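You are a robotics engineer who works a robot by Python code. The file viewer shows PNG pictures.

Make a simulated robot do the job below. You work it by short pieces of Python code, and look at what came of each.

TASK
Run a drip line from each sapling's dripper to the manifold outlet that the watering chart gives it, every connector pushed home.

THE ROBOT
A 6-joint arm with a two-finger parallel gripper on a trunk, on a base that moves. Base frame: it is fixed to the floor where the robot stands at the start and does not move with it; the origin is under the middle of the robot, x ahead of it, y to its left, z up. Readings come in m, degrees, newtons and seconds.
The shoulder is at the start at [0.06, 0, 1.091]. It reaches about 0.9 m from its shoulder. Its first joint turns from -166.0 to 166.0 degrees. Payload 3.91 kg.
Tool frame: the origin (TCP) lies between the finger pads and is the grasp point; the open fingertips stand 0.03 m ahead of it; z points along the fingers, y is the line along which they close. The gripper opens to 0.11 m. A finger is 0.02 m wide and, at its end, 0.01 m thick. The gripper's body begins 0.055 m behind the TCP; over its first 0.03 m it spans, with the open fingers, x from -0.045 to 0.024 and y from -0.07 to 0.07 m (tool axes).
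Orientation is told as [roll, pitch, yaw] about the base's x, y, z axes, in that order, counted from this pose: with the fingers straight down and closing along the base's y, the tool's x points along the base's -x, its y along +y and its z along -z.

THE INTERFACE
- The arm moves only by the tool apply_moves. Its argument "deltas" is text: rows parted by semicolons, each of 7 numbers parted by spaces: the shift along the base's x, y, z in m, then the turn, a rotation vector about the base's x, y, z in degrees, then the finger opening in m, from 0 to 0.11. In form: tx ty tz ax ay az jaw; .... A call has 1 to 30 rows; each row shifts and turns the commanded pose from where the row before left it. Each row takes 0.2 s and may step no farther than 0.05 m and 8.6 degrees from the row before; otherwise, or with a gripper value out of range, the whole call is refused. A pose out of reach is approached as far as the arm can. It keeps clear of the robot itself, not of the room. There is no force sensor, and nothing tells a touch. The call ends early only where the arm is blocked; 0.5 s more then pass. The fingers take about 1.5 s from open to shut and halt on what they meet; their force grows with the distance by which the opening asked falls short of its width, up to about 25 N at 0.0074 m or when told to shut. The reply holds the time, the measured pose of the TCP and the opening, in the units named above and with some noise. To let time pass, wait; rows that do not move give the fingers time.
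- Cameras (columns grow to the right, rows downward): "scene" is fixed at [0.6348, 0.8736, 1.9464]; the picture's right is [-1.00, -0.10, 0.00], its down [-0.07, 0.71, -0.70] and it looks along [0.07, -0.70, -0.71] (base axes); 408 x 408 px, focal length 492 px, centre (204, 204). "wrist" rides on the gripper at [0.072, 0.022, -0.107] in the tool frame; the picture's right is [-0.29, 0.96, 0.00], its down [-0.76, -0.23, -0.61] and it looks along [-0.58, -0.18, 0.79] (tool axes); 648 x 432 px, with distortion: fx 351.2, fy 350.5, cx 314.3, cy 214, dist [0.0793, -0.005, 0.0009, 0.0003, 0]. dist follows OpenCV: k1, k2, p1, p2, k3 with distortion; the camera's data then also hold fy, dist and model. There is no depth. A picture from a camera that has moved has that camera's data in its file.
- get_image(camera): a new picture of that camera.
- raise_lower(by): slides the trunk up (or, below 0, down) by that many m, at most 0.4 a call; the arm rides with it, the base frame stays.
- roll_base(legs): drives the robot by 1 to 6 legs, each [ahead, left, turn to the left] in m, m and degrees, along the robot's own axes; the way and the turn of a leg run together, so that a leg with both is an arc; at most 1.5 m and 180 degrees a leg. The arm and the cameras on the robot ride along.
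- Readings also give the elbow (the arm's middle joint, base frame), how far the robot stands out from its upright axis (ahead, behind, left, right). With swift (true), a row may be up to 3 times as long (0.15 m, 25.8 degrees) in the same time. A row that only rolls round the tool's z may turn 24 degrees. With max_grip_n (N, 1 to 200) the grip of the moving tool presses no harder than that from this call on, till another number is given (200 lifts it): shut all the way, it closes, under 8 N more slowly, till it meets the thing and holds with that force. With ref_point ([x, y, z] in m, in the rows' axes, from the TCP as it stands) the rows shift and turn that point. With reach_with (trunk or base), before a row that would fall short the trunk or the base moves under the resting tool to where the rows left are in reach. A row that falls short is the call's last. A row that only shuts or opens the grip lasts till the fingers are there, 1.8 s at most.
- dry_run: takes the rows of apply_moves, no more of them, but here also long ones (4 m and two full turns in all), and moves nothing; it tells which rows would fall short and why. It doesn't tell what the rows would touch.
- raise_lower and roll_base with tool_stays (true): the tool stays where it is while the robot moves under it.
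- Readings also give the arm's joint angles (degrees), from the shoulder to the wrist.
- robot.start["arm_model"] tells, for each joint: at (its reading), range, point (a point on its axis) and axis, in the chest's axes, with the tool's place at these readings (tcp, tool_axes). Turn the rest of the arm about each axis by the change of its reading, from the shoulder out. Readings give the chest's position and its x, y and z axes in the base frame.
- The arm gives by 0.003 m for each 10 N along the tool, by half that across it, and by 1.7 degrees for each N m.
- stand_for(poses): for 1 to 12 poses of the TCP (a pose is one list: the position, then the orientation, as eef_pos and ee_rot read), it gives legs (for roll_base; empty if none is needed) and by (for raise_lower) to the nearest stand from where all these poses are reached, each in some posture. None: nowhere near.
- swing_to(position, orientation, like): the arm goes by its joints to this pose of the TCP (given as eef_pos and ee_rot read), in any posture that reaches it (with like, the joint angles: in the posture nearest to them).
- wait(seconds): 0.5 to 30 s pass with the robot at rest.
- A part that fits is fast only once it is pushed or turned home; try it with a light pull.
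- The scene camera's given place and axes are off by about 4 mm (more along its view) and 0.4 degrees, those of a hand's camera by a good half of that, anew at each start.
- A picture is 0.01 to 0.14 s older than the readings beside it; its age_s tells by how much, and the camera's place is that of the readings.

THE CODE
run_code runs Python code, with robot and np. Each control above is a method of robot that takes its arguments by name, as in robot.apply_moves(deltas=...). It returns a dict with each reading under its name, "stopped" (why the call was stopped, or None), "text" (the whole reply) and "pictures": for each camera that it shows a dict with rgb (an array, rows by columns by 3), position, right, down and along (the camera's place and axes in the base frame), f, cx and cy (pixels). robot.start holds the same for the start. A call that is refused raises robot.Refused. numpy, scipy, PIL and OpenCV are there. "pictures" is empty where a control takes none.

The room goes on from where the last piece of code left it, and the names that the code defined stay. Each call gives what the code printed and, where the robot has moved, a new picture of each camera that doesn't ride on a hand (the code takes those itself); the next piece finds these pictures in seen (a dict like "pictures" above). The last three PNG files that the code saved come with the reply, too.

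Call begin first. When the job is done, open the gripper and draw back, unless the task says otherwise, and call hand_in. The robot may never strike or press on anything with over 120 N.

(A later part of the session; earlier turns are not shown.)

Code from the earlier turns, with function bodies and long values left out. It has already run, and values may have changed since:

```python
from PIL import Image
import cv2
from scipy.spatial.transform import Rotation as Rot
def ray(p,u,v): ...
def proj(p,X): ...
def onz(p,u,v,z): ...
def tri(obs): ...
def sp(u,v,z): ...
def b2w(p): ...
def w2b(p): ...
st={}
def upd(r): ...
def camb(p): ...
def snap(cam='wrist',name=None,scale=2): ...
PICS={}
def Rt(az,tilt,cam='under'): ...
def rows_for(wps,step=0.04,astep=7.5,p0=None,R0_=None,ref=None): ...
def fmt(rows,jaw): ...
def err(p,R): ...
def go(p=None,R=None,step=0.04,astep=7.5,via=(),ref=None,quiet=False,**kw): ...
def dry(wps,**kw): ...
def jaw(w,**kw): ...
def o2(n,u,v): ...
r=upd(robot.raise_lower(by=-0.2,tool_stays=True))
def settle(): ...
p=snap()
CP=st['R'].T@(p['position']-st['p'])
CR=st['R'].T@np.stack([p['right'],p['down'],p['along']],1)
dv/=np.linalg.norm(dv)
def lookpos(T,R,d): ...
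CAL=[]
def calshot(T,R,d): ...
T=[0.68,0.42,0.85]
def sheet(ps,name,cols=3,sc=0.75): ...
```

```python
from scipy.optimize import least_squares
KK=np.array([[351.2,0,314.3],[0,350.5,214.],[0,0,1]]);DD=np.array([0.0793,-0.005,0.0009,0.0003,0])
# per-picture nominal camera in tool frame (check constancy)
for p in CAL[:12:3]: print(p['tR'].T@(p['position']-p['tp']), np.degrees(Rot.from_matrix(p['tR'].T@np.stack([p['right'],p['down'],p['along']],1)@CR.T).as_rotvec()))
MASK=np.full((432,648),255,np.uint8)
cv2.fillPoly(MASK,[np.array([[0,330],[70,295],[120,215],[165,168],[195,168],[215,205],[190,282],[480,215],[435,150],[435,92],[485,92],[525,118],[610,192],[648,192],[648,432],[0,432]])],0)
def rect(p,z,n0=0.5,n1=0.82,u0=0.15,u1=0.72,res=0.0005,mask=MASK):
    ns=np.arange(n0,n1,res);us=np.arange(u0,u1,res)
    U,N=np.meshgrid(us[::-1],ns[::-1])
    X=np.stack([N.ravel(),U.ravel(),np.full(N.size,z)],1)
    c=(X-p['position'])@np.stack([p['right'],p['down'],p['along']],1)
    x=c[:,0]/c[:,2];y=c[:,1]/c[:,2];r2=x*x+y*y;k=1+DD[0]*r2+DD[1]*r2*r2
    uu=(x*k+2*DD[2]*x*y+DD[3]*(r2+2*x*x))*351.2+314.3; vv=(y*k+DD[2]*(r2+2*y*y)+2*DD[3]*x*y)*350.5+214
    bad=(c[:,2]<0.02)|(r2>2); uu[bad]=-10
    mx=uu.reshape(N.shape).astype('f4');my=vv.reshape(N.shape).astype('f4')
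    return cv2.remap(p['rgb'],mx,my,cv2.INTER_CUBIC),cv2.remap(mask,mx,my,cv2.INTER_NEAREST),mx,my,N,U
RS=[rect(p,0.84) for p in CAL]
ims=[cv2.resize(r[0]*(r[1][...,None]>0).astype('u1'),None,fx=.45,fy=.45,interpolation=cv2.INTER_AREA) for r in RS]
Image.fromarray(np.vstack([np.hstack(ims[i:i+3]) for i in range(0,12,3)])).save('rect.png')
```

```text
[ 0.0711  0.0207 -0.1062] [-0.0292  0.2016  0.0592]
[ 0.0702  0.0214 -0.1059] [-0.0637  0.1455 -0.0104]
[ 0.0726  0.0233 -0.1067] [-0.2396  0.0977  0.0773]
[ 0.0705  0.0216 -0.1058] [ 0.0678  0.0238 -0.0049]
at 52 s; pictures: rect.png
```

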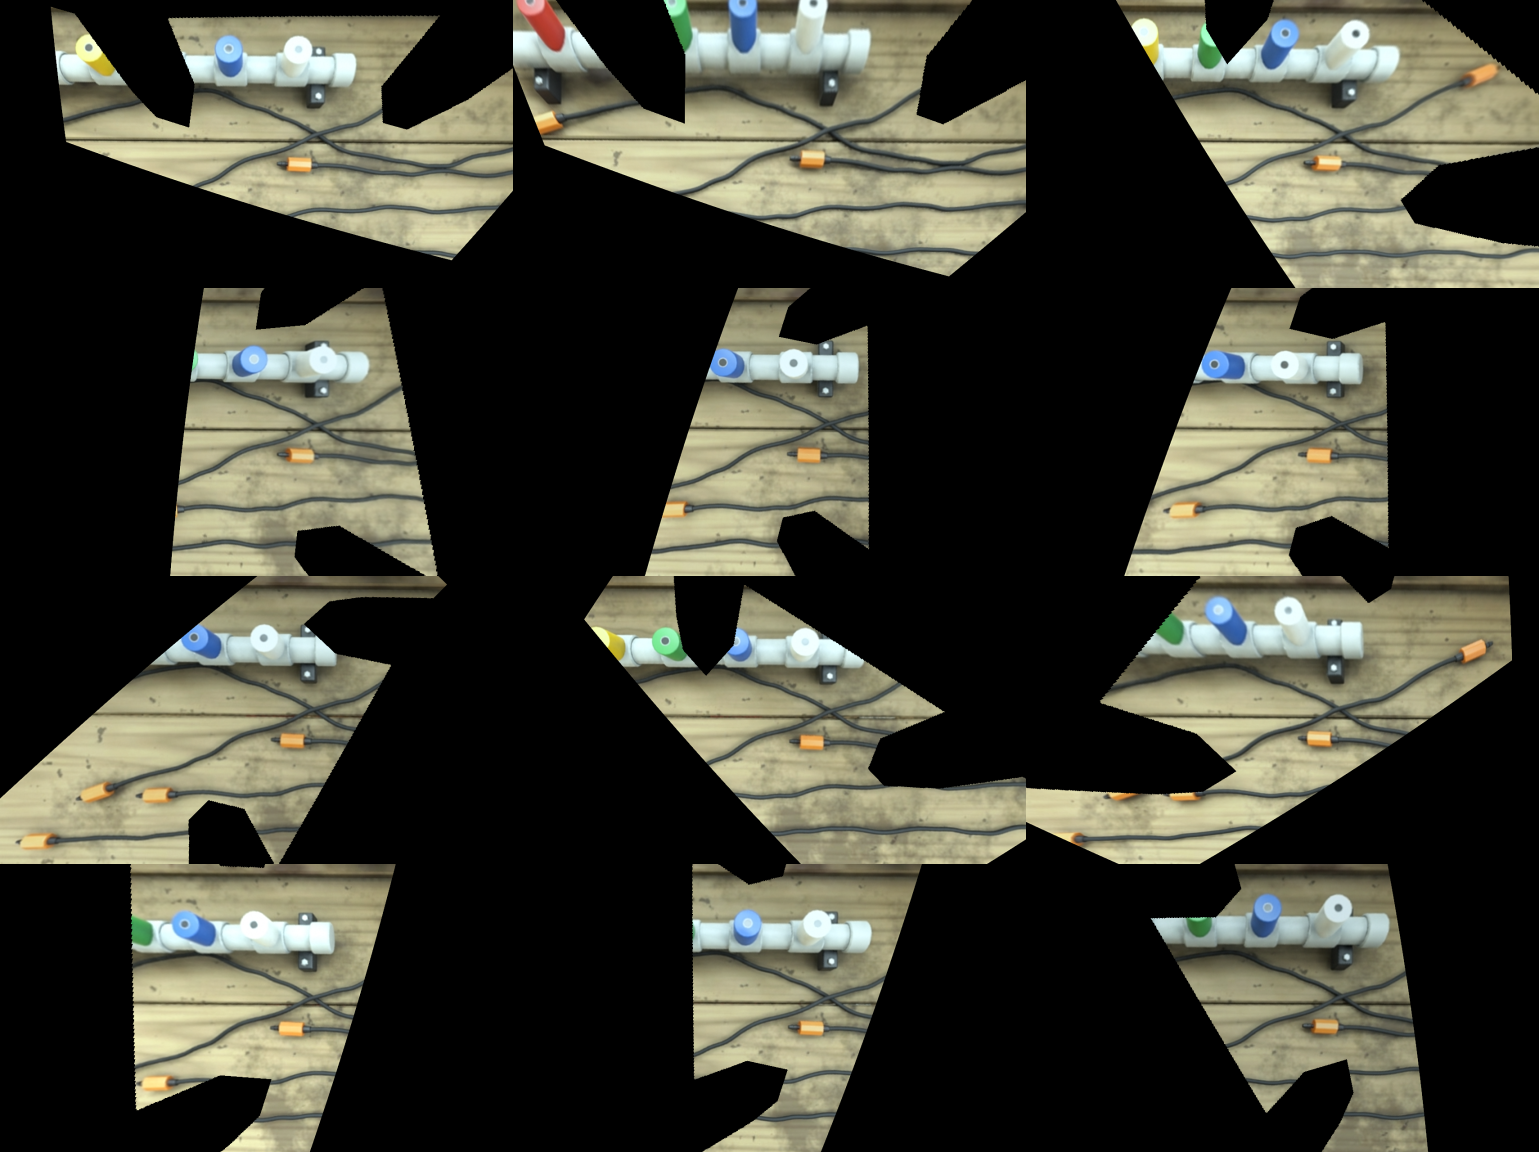

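```python
def woodmask(r):
    im=r[0].astype(int);m=(r[1]>0)
    wood=(im[...,0]-im[...,2]>12)&(im[...,0]-im[...,1]<45)&(im[...,1]-im[...,0]<15)
    bad=cv2.morphologyEx((~wood).astype('u1'),cv2.MORPH_OPEN,np.ones((5,5)))
    bad=cv2.dilate(bad,np.ones((9,9)))
    return m&(bad==0)&(r[4]<0.775)&(r[4]>0.52)
def hp(r):
    g=cv2.cvtColor(r[0],cv2.COLOR_RGB2GRAY).astype('f4');g=np.log(g+10)
    return cv2.GaussianBlur(g,(0,0),1.5)-cv2.GaussianBlur(g,(0,0),6)
H=[hp(r) for r in RS];WM=[woodmask(r) for r in RS]
h=16;Sx=14
M=[]
for i in range(12):
    ok=cv2.erode(WM[i].astype('u1'),np.ones((2*h+1,2*h+1)),borderValue=0)
    c=cv2.goodFeaturesToTrack(H[i],40,0.03,20,mask=ok,blockSize=15)
    if c is None: continue
    for x,y in c[:,0].astype(int):
        if min(x,y)<h+Sx or x>H[i].shape[1]-h-Sx-1 or y>H[i].shape[0]-h-Sx-1: continue
        t=H[i][y-h:y+h+1,x-h:x+h+1]
        for j in range(12):
            if j==i or not WM[j][y,x]: continue
            s=cv2.matchTemplate(H[j][y-h-Sx:y+h+Sx+1,x-h-Sx:x+h+Sx+1],t,cv2.TM_CCOEFF_NORMED)
            _,mx,_,(a,b)=cv2.minMaxLoc(s)
            if mx<0.8 or min(a,b)==0 or max(a,b)==2*Sx: continue
            cx_=s[b,a-1]-2*s[b,a]+s[b,a+1];cy_=s[b-1,a]-2*s[b,a]+s[b+1,a]
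            if cx_>-0.015: continue
            xx=x+a-Sx+0.5*(s[b,a-1]-s[b,a+1])/cx_;yy=y+b-Sx+0.5*(s[b-1,a]-s[b+1,a])/cy_
            g=lambda A,x,y: cv2.getRectSubPix(A,(1,1),(float(x),float(y)))[0,0]
            M.append((i,j,RS[i][2][y,x],RS[i][3][y,x],g(RS[j][2],xx,yy),g(RS[j][3],xx,yy)))
M=np.array(M);print(len(M),np.bincount(M[:,0].astype(int)))
def und(uv):
    x=cv2.undistortPoints(np.array(uv,float).reshape(-1,1,2),KK,DD)[:,0];return np.c_[x,np.ones(len(x))]
di=und(M[:,2:4]);dj=und(M[:,4:6]);I=M[:,0].astype(int);J=M[:,1].astype(int)
CPn=np.array([0.072,0.022,-0.107])
def campose(p,mode,x):
    if mode=='pic': Rc=np.stack([p['right'],p['down'],p['along']],1);c=p['position']
    else: Rc=p['tR']@CR;c=p['tp']+p['tR']@CPn
    return c+Rc@x[:3], Rc@Rot.from_rotvec(x[3:6]).as_matrix()
def res(x,mode):
    cs=[campose(p,mode,x) for p in CAL];C=np.array([c[0] for c in cs]);Rs=np.array([c[1] for c in cs])
    def hit(idx,d):
        w=np.einsum('nij,nj->ni',Rs[idx],d);return (C[idx]+w*((x[6]-C[idx,2])/w[:,2])[:,None])[:,:2]
    return (hit(I,di)-hit(J,dj)).ravel()*1000
for mode in ['pic','tcp']:
    f=least_squares(res,np.r_[np.zeros(6),0.84],args=(mode,),loss='soft_l1',f_scale=0.3,x_scale=0.001)
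    print(mode,f.x[:3],np.degrees(f.x[3:6]),f.x[6],np.median(abs(f.fun)),np.sqrt(np.mean(f.fun**2)))
    globals()['X_'+mode]=f.x
```

```text
2113 [126 108 180 205 222 206  76 192 147 220 205 226]
pic [-0.0001 -0.0018  0.0007] [-0.2509  0.3337 -0.556 ] 0.8404889964560455 0.7587141859902169 1.017013490047525
tcp [ 0.0003 -0.0003 -0.0033] [-0.0968  0.2936 -0.874 ] 0.839200490800461 0.8415856860379822 1.0937046037615947
at 52 s; pictures: none, as the robot has not moved
```

```python
st['cp']=st['p'].copy();st['cR']=st['R'].copy()
LOG=[]
def go(p=None,R=None,step=0.04,astep=7.5,via=(),ref=None,quiet=False,**kw):
    p=st['cp'].copy() if p is None else np.array(p,float); R=st['cR'].copy() if R is None else R
    rows=rows_for(list(via)+[(p,R)],step,astep,ref=ref,p0=st['cp'],R0_=st['cR'])
    for i in range(0,len(rows),30):
        r=upd(robot.apply_moves(deltas=fmt(rows[i:i+30],st['jaw']),**kw))
        if r['stopped']:
            print('STOPPED',r['stopped']); break
    e=err(p,R)
    short=np.linalg.norm(e[0])>0.008 or np.linalg.norm(e[1])>3
    if r['stopped'] or short:
        print('SHORT; resync',r['text']); st['cp']=st['p'].copy();st['cR']=st['R'].copy()
    else: st['cp']=p.copy();st['cR']=R.copy()
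    if not quiet or r['stopped']: print('at',st['p'],'cmd-meas',(e[0]*1000).round(1),e[1].round(1),'w',st['w'],'q',st['q'])
    return not (r['stopped'] or short)
_snap=snap
def snap(cam='wrist',name=None,scale=2):
    p=_snap(cam,name,scale);p['cp']=st['cp'].copy();p['cR']=st['cR'].copy();p['q']=st['q'];return p
CAL0=CAL;CAL=[]
def calshot(T,R,d):
    P=lookpos(T,R,d)
    tip=P+R@np.array([0,0,0.03])
    assert tip[2]>0.97,(P,tip)
    ok=go(P,R,quiet=True); settle()
    p=snap();CAL.append(p);e=err(P,R);print(len(CAL)-1,P,(e[0]*1000).round(1),e[1].round(2),st['q'])
    return ok
T=[0.68,0.44,0.85]
for R,d in [(Rt(-90,35,'top'),.30),(Rt(90,0),.33),(Rt(50,5),.33),(Rt(20,20),.36),(Rt(0,-8),.30),(Rt(0,15),.36),(Rt(-40,10),.34),(Rt(-80,0),.32),(Rt(90,30,'top'),.29),(Rt(90,45,'top'),.31),(Rt(60,40,'top'),.31),(Rt(-20,25),.40)]:
    if not calshot(T,R,d): break
```

```text
0 [0.6747 0.4976 1.0137] [ 1.1  0.3 -0.6] [-0.2  -0.08 -0.34] [-32.2, 45.2, 0.0, 37.5, -31.9, 113.7, -67.2]
1 [0.672  0.3813 1.0445] [-0.1  0.  -0.9] [-0.   0.5 -0.2] [-8.7, 29.3, 0.0, 50.9, -0.1, 99.2, -81.8]
2 [0.6254 0.3874 1.0386] [-0.4  1.9 -1. ] [0.04 0.36 0.03] [-8.7, 19.7, 0.0, 65.3, 3.3, 91.0, -41.4]
3 [0.5426 0.4014 1.0343] [ 1.9  0.2 -1.2] [ 0.46  0.38 -0.09] [-13.6, -1.3, 0.0, 90.9, 2.0, 70.4, -7.1]
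4 [0.657  0.4453 1.022 ] [ 1.1 -0.2  0. ] [ 0.69  0.3  -0.1 ] [-15.7, 34.1, 0.0, 48.0, 1.6, 105.4, 15.7]
5 [0.5543 0.4507 1.046 ] [ 0.6  0.7 -0.3] [0.39 0.2  0.  ] [-24.6, 6.0, 0.0, 81.1, -6.6, 79.3, 24.9]
6 [0.6113 0.5092 1.0397] [0.2 0.1 0.3] [ 0.51 -0.16 -0.21] [-29.7, 23.9, 0.0, 60.3, -9.7, 92.5, 68.5]
7 [0.6775 0.4951 1.0354] [ 2.   0.3 -1.3] [ 0.64 -0.19 -0.1 ] [-21.1, 36.2, 0.0, 42.3, -0.5, 102.0, 100.8]
8 [0.6844 0.398  1.0082] [ 1.7  1.6 -1.1] [ 0.1  -0.35 -0.1 ] [1.4, 31.2, 0.0, 59.1, 29.8, 90.9, 88.5]
9 [0.6862 0.3512 1.0105] [ 0.9  0.8 -0.4] [ 0.3  -0.43 -0.12] [11.3, 34.0, 0.0, 60.1, 43.8, 95.6, 79.0]
10 [0.6481 0.3724 1.0176] [ 1.1  1.3 -0.3] [-0.15 -0.27 -0.16] [7.2, 16.0, 0.0, 81.9, 39.4, 69.8, 102.6]
11 [0.5085 0.5176 1.0476] [ 1.2 -0.4 -0.9] [0.58 0.   0.35] [-45.2, 5.3, 0.0, 83.6, -23.3, 81.3, 66.9]
at 81 s; pictures: scene
```

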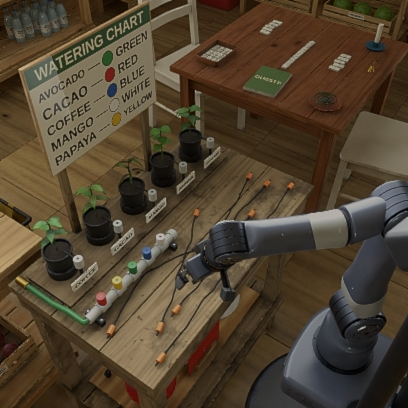

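```python
def matchall(ps):
    RS=[rect(p,0.84) for p in ps];H=[hp(r) for r in RS];WM=[woodmask(r) for r in RS];M=[]
    for i in range(len(ps)):
        ok=cv2.erode(WM[i].astype('u1'),np.ones((2*h+1,2*h+1)),borderValue=0)
        c=cv2.goodFeaturesToTrack(H[i],40,0.03,20,mask=ok,blockSize=15)
        if c is None: continue
        for x,y in c[:,0].astype(int):
            if min(x,y)<h+Sx or x>H[i].shape[1]-h-Sx-1 or y>H[i].shape[0]-h-Sx-1: continue
            t=H[i][y-h:y+h+1,x-h:x+h+1]
            for j in range(len(ps)):
                if j==i or not WM[j][y,x]: continue
                s=cv2.matchTemplate(H[j][y-h-Sx:y+h+Sx+1,x-h-Sx:x+h+Sx+1],t,cv2.TM_CCOEFF_NORMED)
                _,mx,_,(a,b)=cv2.minMaxLoc(s)
                if mx<0.8 or min(a,b)==0 or max(a,b)==2*Sx: continue
                cx_=s[b,a-1]-2*s[b,a]+s[b,a+1];cy_=s[b-1,a]-2*s[b,a]+s[b+1,a]
                if cx_>-0.015: continue
                xx=x+a-Sx+0.5*(s[b,a-1]-s[b,a+1])/cx_;yy=y+b-Sx+0.5*(s[b-1,a]-s[b+1,a])/cy_
                g=lambda A,x,y: cv2.getRectSubPix(A,(1,1),(float(x),float(y)))[0,0]
                M.append((i,j,RS[i][2][y,x],RS[i][3][y,x],g(RS[j][2],xx,yy),g(RS[j][3],xx,yy)))
    return np.array(M)
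M=matchall(CAL);print(len(M),np.bincount(M[:,0].astype(int)))
di=und(M[:,2:4]);dj=und(M[:,4:6]);I=M[:,0].astype(int);J=M[:,1].astype(int)
def campose(p,mode,x):
    if mode=='pic': Rc=np.stack([p['right'],p['down'],p['along']],1);c=p['position']
    elif mode=='tcp': Rc=p['tR']@CR;c=p['tp']+p['tR']@CPn
    else: Rc=p['cR']@CR;c=p['cp']+p['cR']@CPn
    return c+Rc@x[:3], Rc@Rot.from_rotvec(x[3:6]).as_matrix()
for mode in ['pic','tcp','cmd']:
    f=least_squares(res,np.r_[np.zeros(6),0.84],args=(mode,),loss='soft_l1',f_scale=0.3,x_scale=0.001)
    print(mode,f.x[:3],np.degrees(f.x[3:6]),f.x[6],np.median(abs(f.fun)),np.sqrt(np.mean(f.fun**2)))
    globals()['X_'+mode]=f.x
print('tool-frame rot offset',np.mean([np.degrees(Rot.from_matrix(p['cR'].T@p['tR']).as_rotvec()) for p in CAL],0), np.std([np.degrees(Rot.from_matrix(p['cR'].T@p['tR']).as_rotvec()) for p in CAL],0))
print('pos offset',np.mean([p['tp']-p['cp'] for p in CAL],0))
```

```text
1823 [164 131 140 150 126 129 175 197 177 213  73 148]
pic [ 0.0012 -0.0013  0.0017] [-0.1045 -0.1007  0.2216] 0.8400754135414299 0.3780299047237978 0.7962480137536706
tcp [ 0.0017 -0.0023  0.0056] [ 0.0829 -0.0886  0.1756] 0.8393806233504746 0.4616646257917245 0.6757050686555152
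cmd [ 0.0024 -0.0018  0.0034] [-0.1632 -0.3546 -0.0519] 0.8387767031904945 0.6430196745957906 0.9328798090942175
tool-frame rot offset [ 0.4136 -0.2085 -0.0688] [0.1498 0.1497 0.1691]
pos offset [-0.001  -0.0006  0.0006]
at 81 s; pictures: none, as the robot has not moved
```

```python
CAL1=CAL;CAL=[]
def shot(P,R):
    ok=go(P,R,quiet=True); settle(); p=snap();CAL.append(p);e=err(P,R);print(len(CAL)-1,np.array(P),(e[0]*1000).round(1),e[1].round(2),st['q']);return ok
for u in [0.62,0.53,0.44]: shot([0.68,u,1.0],Rt(0,5))
for u in [0.61,0.46,0.31,0.16,0.01]: shot([0.76,u,1.02],Rt(0,15))
for u in [0.07,0.22,0.37,0.52,0.65]: shot([0.74,u,1.0],Rt(0,35))
sheet(CAL,'cal')
```

```text
0 [0.68 0.62 1.  ] [ 0.4  0.7 -0.4] [0.5  0.3  0.04] [-33.6, 44.1, 0.0, 35.4, -3.4, 96.3, 32.9]
1 [0.68 0.53 1.  ] [ 2.6  1.1 -1.9] [ 0.6   0.3  -0.05] [-25.3, 35.1, 0.0, 49.8, -2.8, 90.5, 24.8]
2 [0.68 0.44 1.  ] [ 2.1  1.6 -1.3] [ 0.7   0.3  -0.04] [-15.7, 29.6, 0.0, 58.2, -2.0, 87.2, 15.4]
3 [0.76 0.61 1.02] [ 1.2  1.4 -0.8] [0.19 0.1  0.15] [-30.2, 53.0, 0.0, 17.3, -7.6, 96.5, 28.3]
4 [0.76 0.46 1.02] [ 1.8  1.4 -2. ] [0.48 0.3  0.03] [-16.5, 38.5, 0.0, 42.2, -4.7, 84.6, 16.2]
5 [0.76 0.31 1.02] [ 0.6 -0.  -2.7] [0.48 0.3  0.03] [-0.5, 34.5, 0.0, 48.6, -0.5, 81.6, 0.3]
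6 [0.76 0.16 1.02] [ 2.2  0.2 -2.1] [0.48 0.3  0.03] [15.7, 38.3, 0.0, 42.6, 3.8, 84.2, -15.8]
7 [0.76 0.01 1.02] [ 1.5 -1.3 -1.9] [0.39 0.3  0.  ] [29.5, 52.2, 0.0, 18.9, 7.2, 95.2, -28.1]
8 [0.74 0.07 1.  ] [ 4.2  0.9 -2. ] [0.16 0.1  0.31] [28.5, 30.8, 0.0, 62.7, 19.2, 56.1, -35.0]
9 [0.74 0.22 1.  ] [2.8 0.3 0.8] [0.16 0.3  0.22] [11.3, 22.8, 0.0, 74.4, 8.5, 48.4, -15.0]
10 [0.74 0.37 1.  ] [ 2.2 -0.7  0. ] [0.16 0.3  0.32] [-8.4, 22.1, 0.0, 75.2, -6.7, 48.0, 11.4]
11 [0.74 0.52 1.  ] [ 0.1  0.5 -0.3] [0.25 0.2  0.27] [-26.1, 29.1, 0.0, 65.4, -18.4, 54.6, 32.7]
12 [0.74 0.65 1.  ] [ 1.9  0.5 -1.1] [0.25 0.2  0.27] [-38.3, 40.8, 0.0, 47.3, -23.4, 65.0, 43.2]
at 107 s; pictures: scene, cal.png
```

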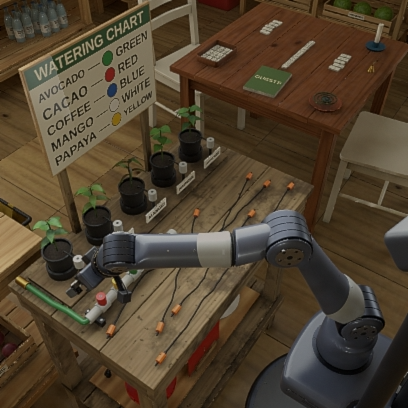

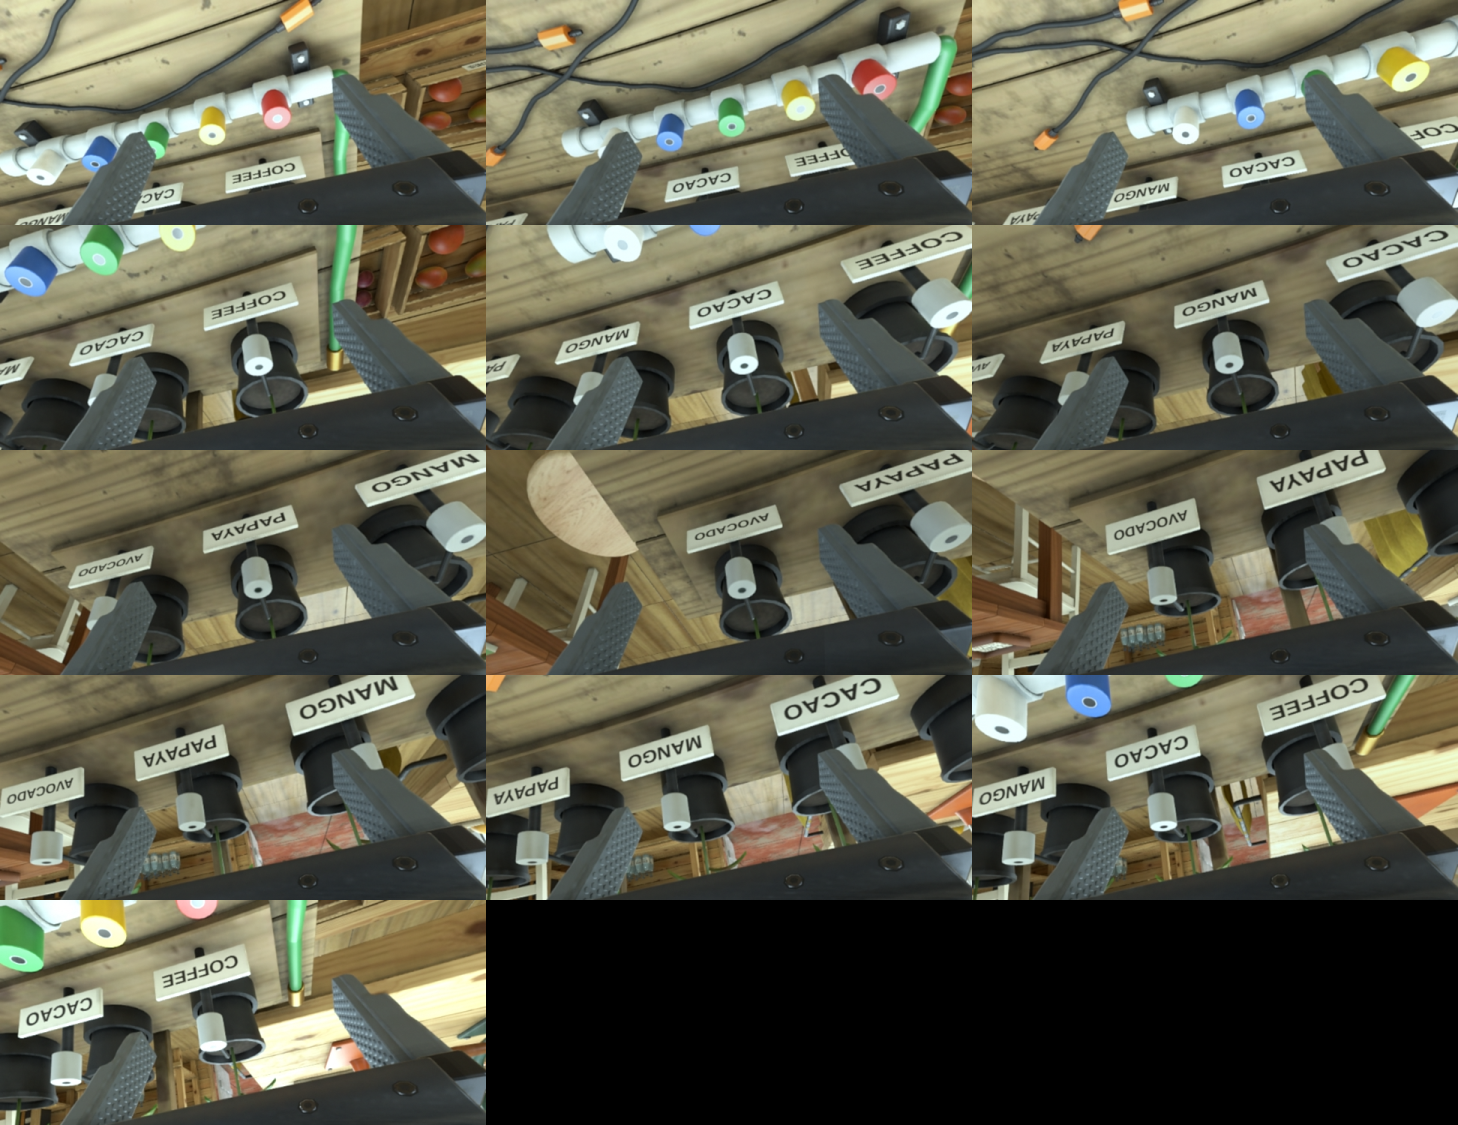

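```python
CAL2=CAL
ALL=CAL0+CAL1+CAL2
SK=dict(red=[0.733,0.642,0.909],yel=[0.732,0.582,0.909],grn=[0.731,0.522,0.909],blu=[0.7305,0.462,0.909],wht=[0.730,0.402,0.909],
 coffee=[0.832,0.614,0.953],cacao=[0.831,0.463,0.953],mango=[0.830,0.3126,0.953],papaya=[0.829,0.1625,0.953],avocado=[0.828,0.0124,0.953])
SK={k:np.array(v) for k,v in SK.items()}
def findhole(p,X,half=0.018,res=0.0002,srch=0.009,mask=MASK):
    im,mk,mx,my,N,U=rect(p,X[2],X[0]-half,X[0]+half-1e-9,X[1]-half,X[1]+half-1e-9,res,mask)
    g=cv2.GaussianBlur(im.astype('f4'),(0,0),1.5)
    gx=cv2.Sobel(g,cv2.CV_32F,1,0);gy=cv2.Sobel(g,cv2.CV_32F,0,1)
    best=(0,)
    for r in [0.0032,0.0035,0.0038]:
        rr=r/res;k=int(rr+4);yy,xx=np.mgrid[-k:k+1,-k:k+1];d=np.hypot(xx,yy)+1e-6
        w=np.exp(-(d-rr)**2/4);w/=w.sum()
        s=sum(cv2.filter2D(gx[...,c],-1,(w*xx/d).astype('f4'))+cv2.filter2D(gy[...,c],-1,(w*yy/d).astype('f4')) for c in range(3))
        s=s*(np.hypot(N-X[0],U-X[1])<srch)
        y,x=np.unravel_index(s.argmax(),s.shape)
        if s[y,x]>best[0]: best=(s[y,x],x,y,r)
    if len(best)==1: return None
    s,x,y,r=best
    if mk[y-20:y+20,x-20:x+20].min()==0: return None
    vis=im.copy();cv2.circle(vis,(int(x),int(y)),1,(255,0,0),-1)
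    return (float(mx[y,x]),float(my[y,x])),s,r,vis,np.array([N[y,x],U[y,x],X[2]])
HO=[];ims=[]
for i,p in enumerate(ALL):
    for k,X in SK.items():
        if (X-p['position'])@p['along']<0.05: continue
        u,v=proj(p,X)[0]
        if not(8<u<640 and 8<v<420) or MASK[int(v),int(u)]==0: continue
        f=findhole(p,X)
        if f is None: continue
        vis=cv2.resize(f[3],(100,100),interpolation=cv2.INTER_AREA)
        cv2.putText(vis,'%d s%d'%(len(HO),f[1]),(2,12),0,.4,(255,0,255),1)
        HO.append((i,k,f[0],f[1],f[2]));ims.append(vis)
while len(ims)%14: ims.append(ims[0]*0)
Image.fromarray(np.vstack([np.hstack(ims[i:i+14]) for i in range(0,len(ims),14)])).save('holes.png');print(len(HO))
```

```text
101
at 107 s; pictures: holes.png
```

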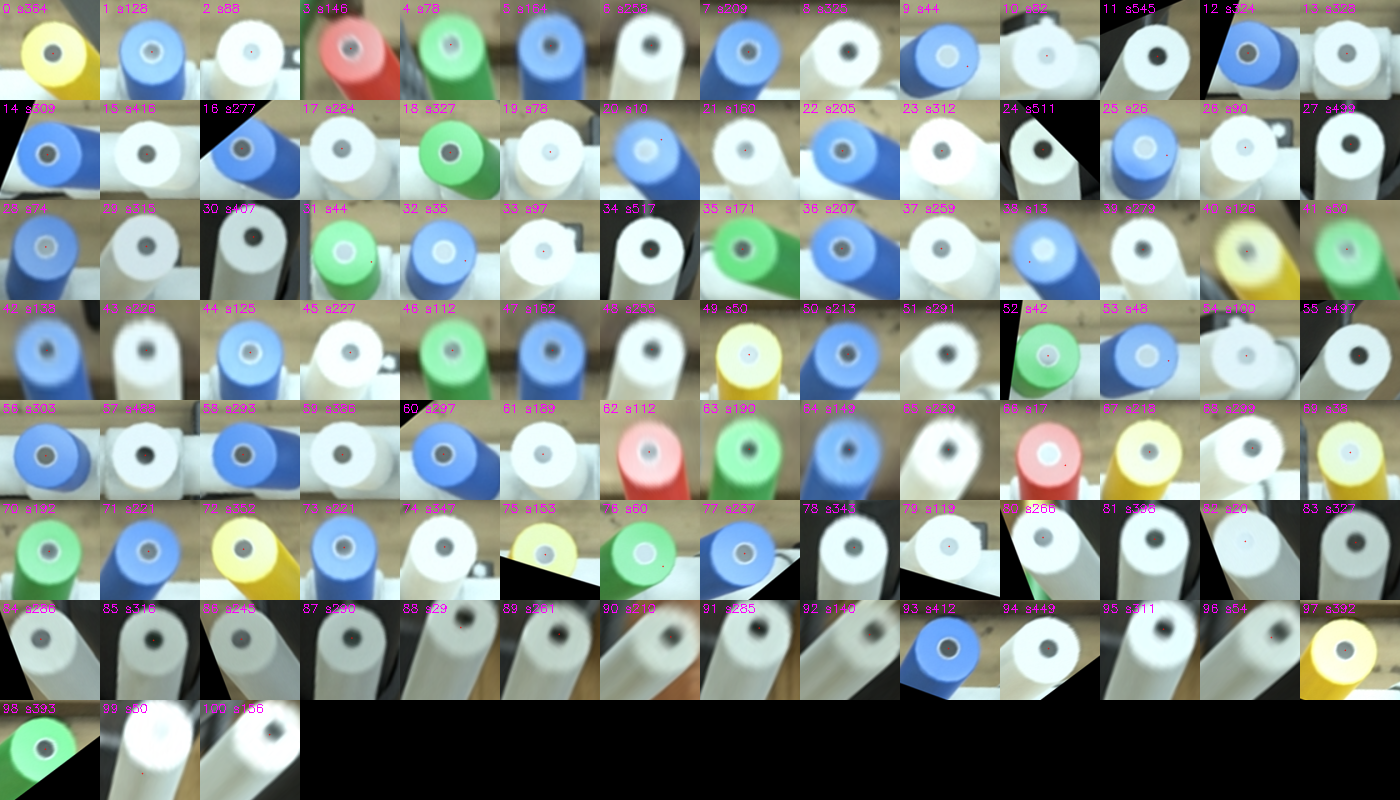

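```python
good=[o for n,o in enumerate(HO) if o[3]>70 and n not in (88,96,99,82)]
M=matchall(ALL[:24]+ALL[24:27]); 
rng=np.random.default_rng(0);M=M[rng.choice(len(M),2500,replace=False)]
di=und(M[:,2:4]);dj=und(M[:,4:6]);I=M[:,0].astype(int);J=M[:,1].astype(int)
names=list(SK);hi=np.array([o[0] for o in good]);hk=np.array([names.index(o[1]) for o in good]);hd=und([o[2] for o in good])
def avgpose(p):
    Ra=np.stack([p['right'],p['down'],p['along']],1);Rb=p['tR']@CR
    Rm=Rot.from_matrix([Ra,Rb]).mean().as_matrix()
    return (p['position']+p['tp']+p['tR']@CPn)/2,Rm
P0=[avgpose(p) for p in ALL];C0=np.array([a[0] for a in P0]);RR0=np.array([a[1] for a in P0]);NP=len(ALL)
def unpack(x):
    he=x[:6];z=x[6];Hs=x[7:37].reshape(10,3);d=x[37:].reshape(NP,6)
    C=C0+RR0@he[:3]+d[:,:3];Rs=Rot.from_rotvec(d[:,3:]).as_matrix()@RR0@Rot.from_rotvec(he[3:]).as_matrix()
    return he,z,Hs,d,C,Rs
def res2(x):
    he,z,Hs,d,C,Rs=unpack(x)
    def hit(idx,dd):
        w=np.einsum('nij,nj->ni',Rs[idx],dd);return (C[idx]+w*((z-C[idx,2])/w[:,2])[:,None])[:,:2]
    r1=(hit(I,di)-hit(J,dj)).ravel()/0.0005
    c=np.einsum('nji,nj->ni',Rs[hi],Hs[hk]-C[hi]);r2=((c[:,:2]/c[:,2:]-hd[:,:2])*351/0.4).ravel()
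    return np.r_[r1,r2,d[:,:3].ravel()/0.0007,d[:,3:].ravel()/np.radians(0.12),he[:3]/0.003,he[3:]/np.radians(.3),(Hs[:5,2]-Hs[:5,2].mean())/0.0002,(Hs[5:,2]-Hs[5:,2].mean())/0.0002]
x0=np.r_[np.zeros(6),0.84,np.array([SK[k] for k in names]).ravel(),np.zeros(NP*6)]
f=least_squares(res2,x0,loss='soft_l1',f_scale=1.5,x_scale=0.001,max_nfev=25)
he,ZT,Hs,d,C,Rs=unpack(f.x)
print('he',he[:3],np.degrees(he[3:]),'ZT',ZT)
print('plane med mm',np.median(abs(f.fun[:5000]))*.5,'hole px',np.median(abs(f.fun[5000:5000+2*len(good)]))*.4,'pose sd',d[:,:3].std(0),np.degrees(d[:,3:].std(0)))
for k,X in zip(names,Hs): print(k,X,(hk==names.index(k)).sum()); SK[k]=X
HE=he.copy()
print('cam in tool',CPn+CR@he[:3])
```

```text
he [ 0.0002 -0.0004 -0.0015] [-0.0483  0.1607 -0.1318] ZT 0.8401610478231449
plane med mm 0.04138388182500785 hole px 0.06597233507712826 pose sd [0.0003 0.0004 0.0002] [0.0406 0.0368 0.0281]
red [0.7303 0.6437 0.9103] 2
yel [0.7301 0.5838 0.9103] 6
grn [0.7298 0.5239 0.9104] 7
blu [0.7296 0.4639 0.9103] 21
wht [0.7293 0.404  0.9103] 28
coffee [0.8283 0.6136 0.958 ] 2
cacao [0.8276 0.4634 0.958 ] 8
mango [0.8268 0.3136 0.9581] 4
papaya [0.8263 0.1637 0.9579] 4
avocado [0.826  0.0137 0.958 ] 2
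cam in tool [ 0.0732  0.0225 -0.1079]
at 107 s; pictures: none, as the robot has not moved
```

```python
def fix(p):
    c,R=avgpose(p);q=dict(p)
    q['ep']=c-R@CR.T@CPn;q['eR']=R@CR.T      # best TCP estimate
    c=c+R@HE[:3];R=R@Rot.from_rotvec(HE[3:]).as_matrix()
    q['position']=c;q['right'],q['down'],q['along']=R.T;return q
_snap2=snap
def snap(cam='wrist',name=None,scale=2):
    p=_snap2(cam,name,scale)
    if cam=='wrist': p=fix(p)
    if name: PICS[name]=p
    return p
FULL=np.full((432,648),255,np.uint8)
from PIL import ImageDraw
def topview(p,z,n,u,half=0.03,res=0.0001,grid=0.005,lab=2):
    im=rect(p,z,n-half,n+half-1e-9,u-half,u+half-1e-9,res,FULL)[0].copy()
    s=im.shape[0];I_=Image.fromarray(im);dr=ImageDraw.Draw(I_)
    for k in range(int(np.ceil((n-half)/grid)),int((n+half)/grid)+1):
        y=s-1-(k*grid-(n-half))/res;dr.line([(0,y),(8,y)],fill=(255,0,0))
        if k%lab==0: dr.text((10,y-5),'%.3f'%(k*grid),fill=(255,0,0))
    for k in range(int(np.ceil((u-half)/grid)),int((u+half)/grid)+1):
        x=s-1-(k*grid-(u-half))/res;dr.line([(x,s),(x,s-8)],fill=(255,0,0))
        if k%lab==0: dr.text((x-12,s-20),'%.3f'%(k*grid),fill=(255,0,0))
    return np.array(I_)
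def save(a,n): Image.fromarray(a).save(n+'.png')
AF=[]
for i,p in enumerate(ALL):
    q=dict(p);q['position']=C[i];q['right'],q['down'],q['along']=Rs[i].T;AF.append(q)
save(np.hstack([topview(AF[i],0.849,0.638,0.39,half=0.025) for i in (4,0,10)]),'conn')
# fingertip corners in tool frame from the open-finger picture
pt=dict(ALL[0]);Rc=CR@Rot.from_rotvec(HE[3:]).as_matrix();pt['position']=CPn+CR@HE[:3];pt['right'],pt['down'],pt['along']=Rc.T;PT=pt
def ony(u,v,y):
    o,d=ray(PT,u,v);return o+d*(y-o[1])/d[1]
for u,v,y in [(887,208,.055),(891,298,.055),(990,445,.055),(377,351,-.055),(417,413,-.055),(352,582,-.055)]: print(ony(u/2-.25,v/2-.25,y))
```

```text
[0.0123 0.055  0.0238]
[-0.0081  0.055   0.0255]
[-0.0068  0.055  -0.0245]
[ 0.01   -0.055   0.0281]
[-0.0086 -0.055   0.0289]
[-0.0097 -0.055  -0.0219]
at 107 s; pictures: conn.png
```

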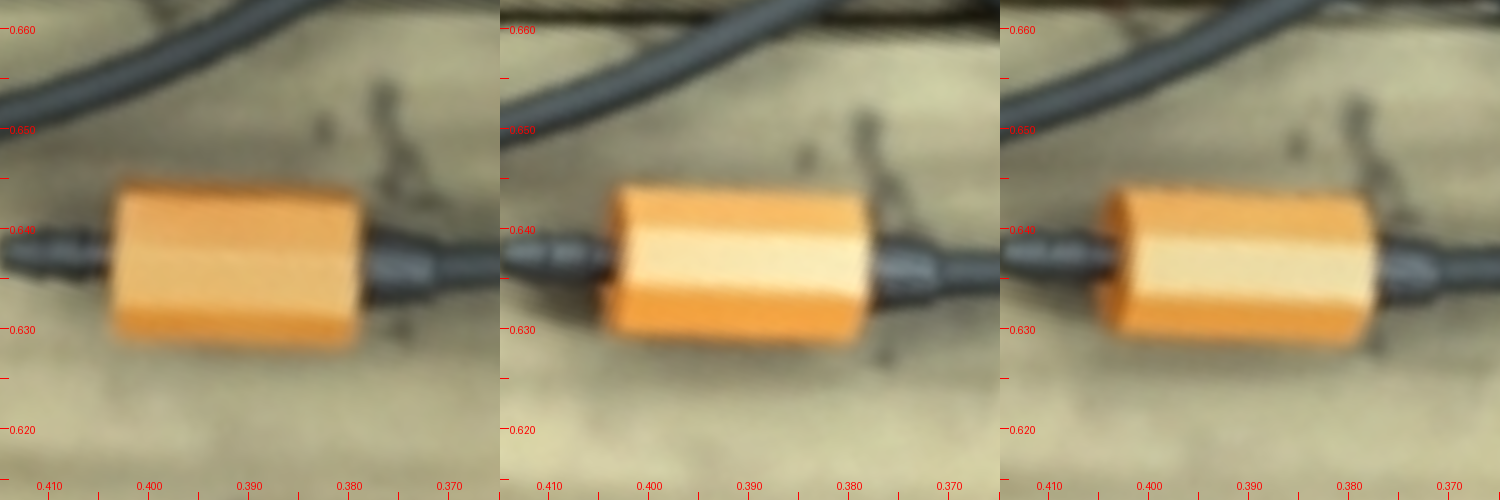

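```python
go([0.62,0.5,1.0],Rt(0,0))
go([0.61,0.37,0.93],Rt(0,-5));settle();a=snap(name='x1')
go([0.58,0.20,0.92],Rt(0,-5));settle();b=snap(name='x2')
save(np.hstack([topview(a,0.843,0.665,0.37,half=0.07,res=0.0002,grid=.01),topview(b,0.843,0.63,0.21,half=0.07,res=0.0002,grid=.01)]),'cross')
```

```text
at [0.618  0.4985 1.0016] cmd-meas [ 2.   1.5 -1.6] [ 0.3  0.2 -0.2] w 0.11 q [-24.1, 26.4, 0.0, 62.6, -0.4, 90.8, 23.8]
at [0.6097 0.3675 0.9319] cmd-meas [ 0.3  2.5 -1.9] [ 0.3  0.3 -0. ] w 0.11 q [-8.0, 24.2, 0.0, 78.0, 0.4, 82.5, 7.5]
at [0.5788 0.1983 0.9211] cmd-meas [ 1.2  1.7 -1.1] [ 0.3  0.3 -0.1] w 0.11 q [14.8, 21.8, 0.0, 83.2, -1.4, 79.5, -14.9]
at 112 s; pictures: scene, x1.png, x2.png, cross.png
```

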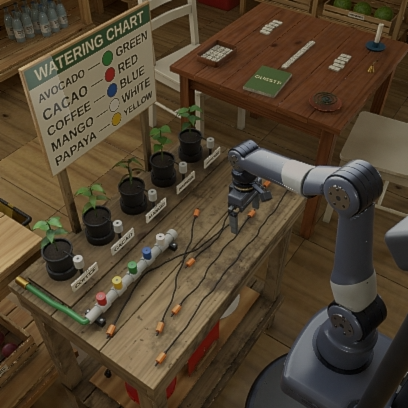

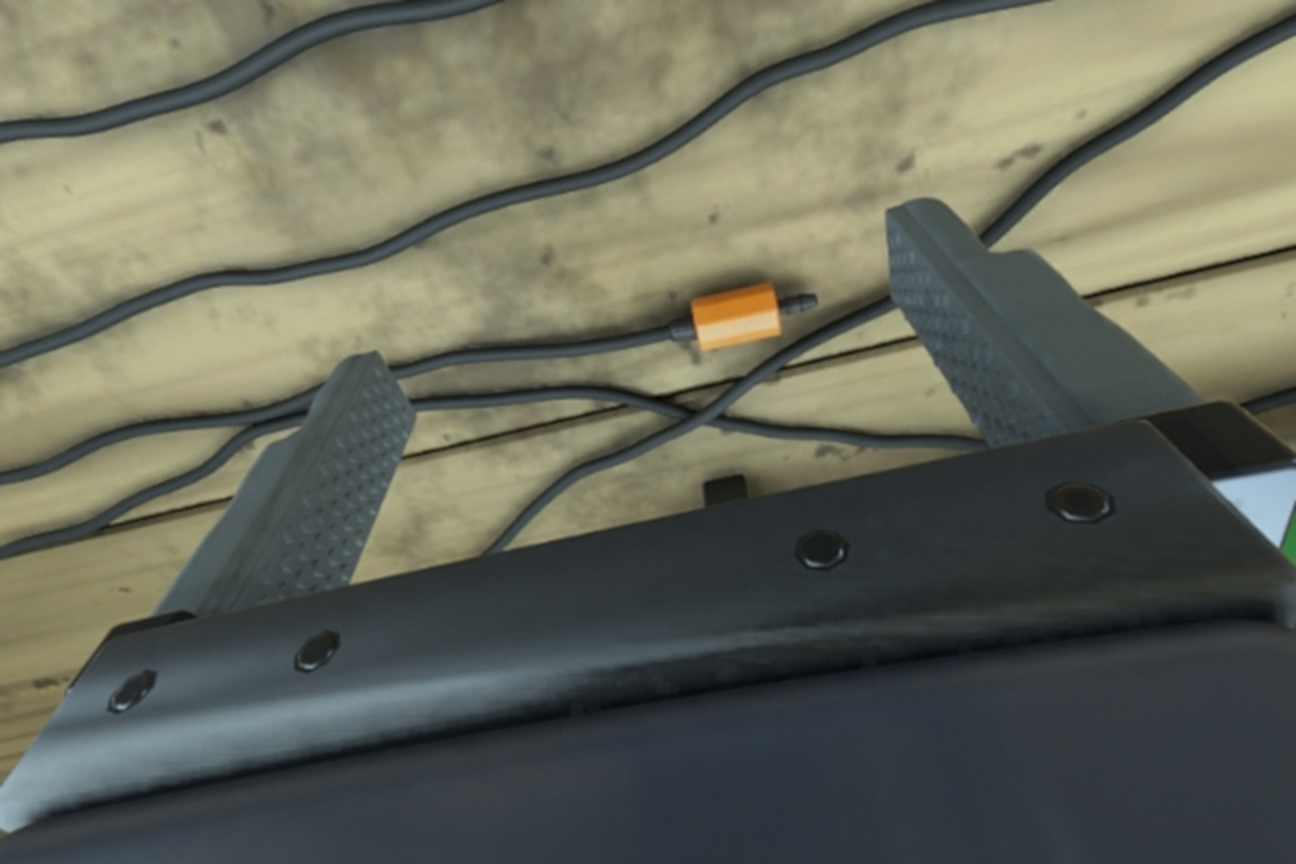

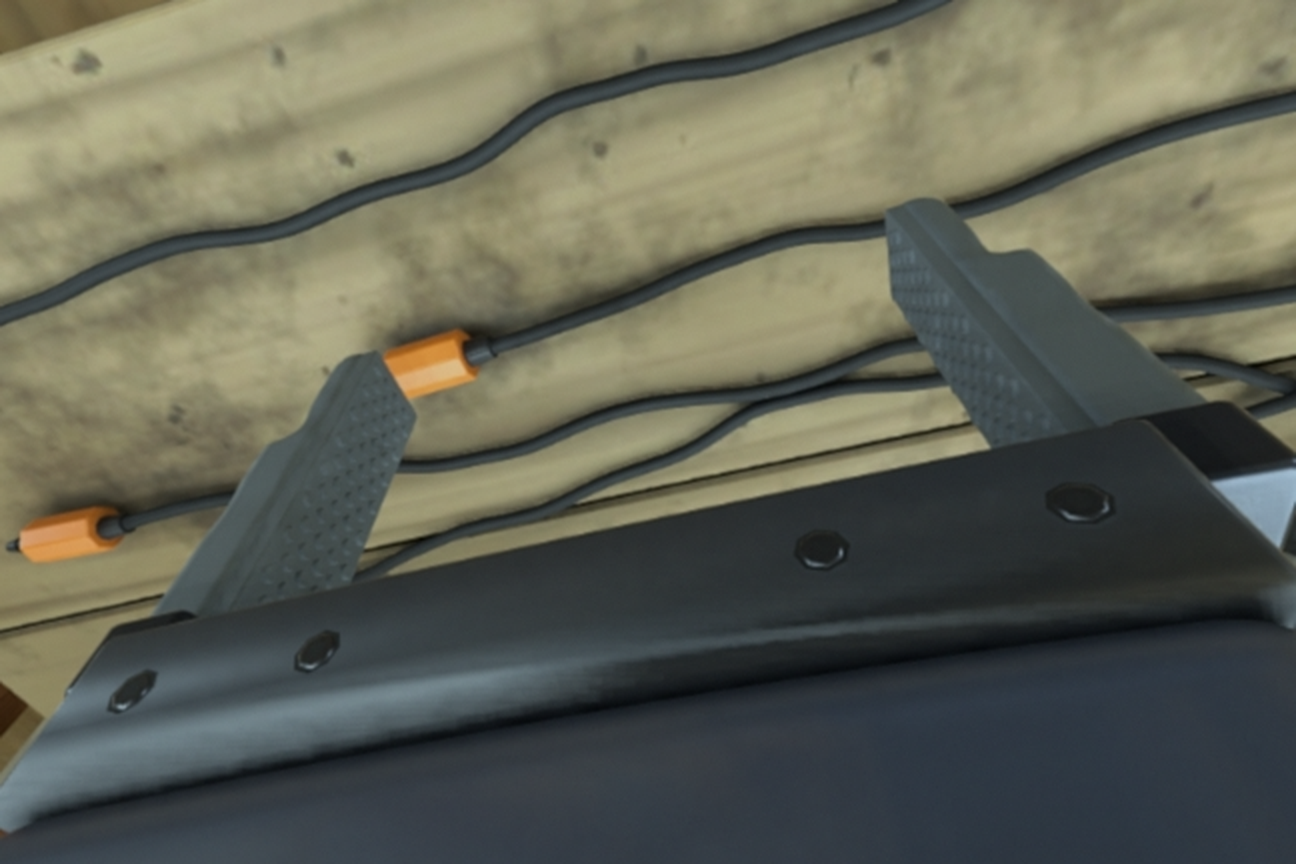

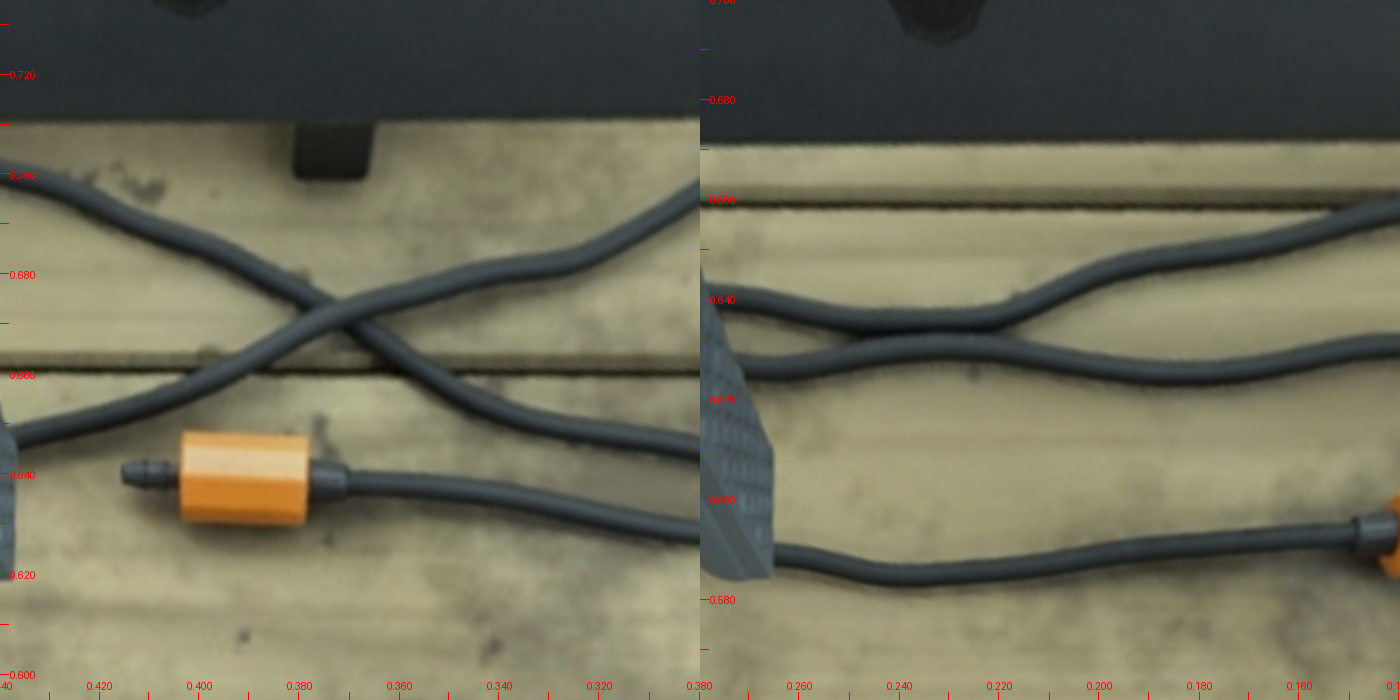

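```python
from scipy.ndimage import map_coordinates
ZA=ZT+0.0075;LB=0.024;LT=0.0115
def cverts(S,a,side):
    up=np.cross(a,side);r=0.0075/np.cos(np.pi/8)
    ang=np.pi/8+np.arange(8)*np.pi/4
    ring=r*(np.cos(ang)[:,None]*side+np.sin(ang)[:,None]*up)
    return np.r_[S+ring,S-LB*a+ring]
def adir(az,el=0):
    az,el=np.radians([az,el]);return np.array([np.cos(az)*np.cos(el),np.sin(az)*np.cos(el),np.sin(el)])
def orange(p):
    im=p['rgb'].astype('f4');return cv2.GaussianBlur((im[...,0]-im[...,1]+0.3*(im[...,0]-im[...,2]))/(im[...,0]+40),(0,0),0.6)
def fitsil(ps,model,x0,masks=None,iters=6,prior=None,rng0=5):
    x=np.array(x0,float);O=[orange(p) for p in ps]
    for it in range(iters):
        D=[];rg=rng0 if it<iters-2 else 2.5
        for k,p in enumerate(ps):
            uv=proj(p,model(x));hull=cv2.convexHull(uv.astype('f4'),returnPoints=False)[:,0];c=uv.mean(0)
            for i,j in zip(hull,np.roll(hull,-1)):
                e=uv[j]-uv[i];L=np.linalg.norm(e)
                if L<1: continue
                nrm=np.array([e[1],-e[0]])/L
                if nrm@(uv[i]-c)<0: nrm=-nrm
                for t in (np.arange(max(1,int(L/2)))+.5)/max(1,int(L/2)):
                    q=uv[i]+t*e
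                    if not(6<q[0]<641 and 6<q[1]<425): continue
                    if masks is not None and masks[k][int(q[1]),int(q[0])]==0: continue
                    s=np.arange(-rg,rg+.01,.25);pr=map_coordinates(O[k],[q[1]+s*nrm[1],q[0]+s*nrm[0]],order=3,prefilter=False,mode='nearest')
                    g=-np.gradient(pr)*4;m=g.argmax()
                    if g[m]>0.035 and 0<m<len(s)-1: D.append((k,i,j,t,*nrm,*(q+s[m]*nrm)))
        D=np.array(D);k,i,j=D[:,:3].astype(int).T
        def rs(x):
            uv=np.array([proj(p,model(x)) for p in ps]);q=uv[k,i]*(1-D[:,3:4])+uv[k,j]*D[:,3:4]
            r=((q-D[:,6:8])*D[:,4:6]).sum(1)
            return r if prior is None else np.r_[r,prior(x)]
        f=least_squares(rs,x,loss='cauchy',f_scale=0.6,diff_step=None,x_scale='jac');x=f.x
    return x,len(D),np.median(abs(f.fun[:len(D)]))
def tmodel(x):  # n,u (mm) of shoulder, az
    a=adir(x[2]);return cverts(np.array([x[0]/1e3,x[1]/1e3,ZA]),a,np.cross([0,0,1],a))
def drawc(p,S,a,side,extra=(),sc=5,half=60,name=None):
    V=cverts(S,a,side);uv=proj(p,V);c=proj(p,S)[0].astype(int)
    x0,y0=max(0,min(648-2*half,c[0]-half)),max(0,min(432-2*half,c[1]-half))
    im=cv2.resize(p['rgb'][y0:y0+2*half,x0:x0+2*half],None,fx=sc,fy=sc,interpolation=cv2.INTER_CUBIC)
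    T=lambda q:((np.atleast_2d(q)-[x0,y0]+.5)*sc-.5).round().astype(np.int32)
    cv2.polylines(im,[cv2.convexHull(T(uv))],True,(0,255,255),1)
    cv2.polylines(im,[T(proj(p,[S,S+LT*a]))],False,(255,0,0),1)
    for e in extra: cv2.polylines(im,[T(proj(p,e))],False,(255,0,255),1)
    if name: save(im,name)
    return im
def blobs(p,z=None):
    im=p['rgb'].astype(int);m=((im[...,0]-im[...,1]>35)&(im[...,1]-im[...,2]>35)&(im[...,0]>130)&(im[...,1]>0.42*im[...,0])).astype('u1')
    m=cv2.morphologyEx(m,cv2.MORPH_CLOSE,np.ones((7,7)))
    n,l,s,c=cv2.connectedComponentsWithStats(m)
    return [(onz(p,*c[i],ZA+0.002 if z is None else z),s[i,4]) for i in range(1,n) if s[i,4]>40]
def locate(p,n,u,az):
    b=min(blobs(p),key=lambda b:np.hypot(b[0][0]-n,b[0][1]-u))[0]
    best=None
    for d in (-20,0,20):
        S=b+0.012*adir(az+d)
        x,cnt,md=fitsil([p],tmodel,[S[0]*1e3,S[1]*1e3,az+d])
        if best is None or cnt/(md+.2)>best[1]/(best[2]+.2): best=(x,cnt,md)
    x,cnt,md=best
    S=np.array([x[0]/1e3,x[1]/1e3,ZA]);a=adir(x[2]);print('conn',S,'az',round(x[2],1),cnt,round(md,2))
    drawc(p,S,a,np.cross([0,0,1],a),name='fit');return S,x[2]
TH=45
def St(th=TH,back=0.015,clear=0.001):
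    t=np.radians(th);return np.array([-0.01,0,0.03])+back*np.array([np.cos(t),0,np.sin(t)])+(0.0075-clear)*np.array([np.sin(t),0,-np.cos(t)])
def pickpose(S,az,th=TH,**k):
    R=Rt(az,th,'top');return S-R@St(th,**k),R
go([0.62,0.25,1.0]);jaw(0.04)
P,R=pickpose(np.array([0.735,0.205,ZA]),-68)
print(dry([(P+[0,0,0.14],R),(P,R)]))
go(P+[0,0,0.14],R);go(P+[0,0,0.06],R);settle();p=snap(name='h')
print(blobs(p));cS,cA=locate(p,0.73,0.22,-68)
```

```text
at [0.6191 0.2504 1.0011] cmd-meas [ 0.9 -0.4 -1.1] [ 0.4  0.2 -0. ] w 0.11 q [7.1, 23.6, 0.0, 66.8, -0.9, 94.3, -7.4]
jaw 0.0399 None
every row is in reach
at [0.7226 0.2313 1.0104] cmd-meas [ 1.4  0.7 -1. ] [-0.2 -0.1 -0.2] w 0.0399 q [-6.9, 29.8, 0.0, 66.4, -44.7, 74.7, -96.7]
at [0.7223 0.2311 0.9294] cmd-meas [1.8 0.9 0. ] [-0.4 -0.1 -0. ] w 0.0399 q [-6.8, 33.7, 0.0, 74.9, -47.9, 66.1, -87.1]
[(array([0.5923, 0.1313, 0.8497]), np.int32(2018)), (array([0.7313, 0.2265, 0.8497]), np.int32(1020))]
conn [0.7364 0.2155 0.8477] az -66.1 63 0.49
at 120 s; pictures: scene, h.png, fit.png
```

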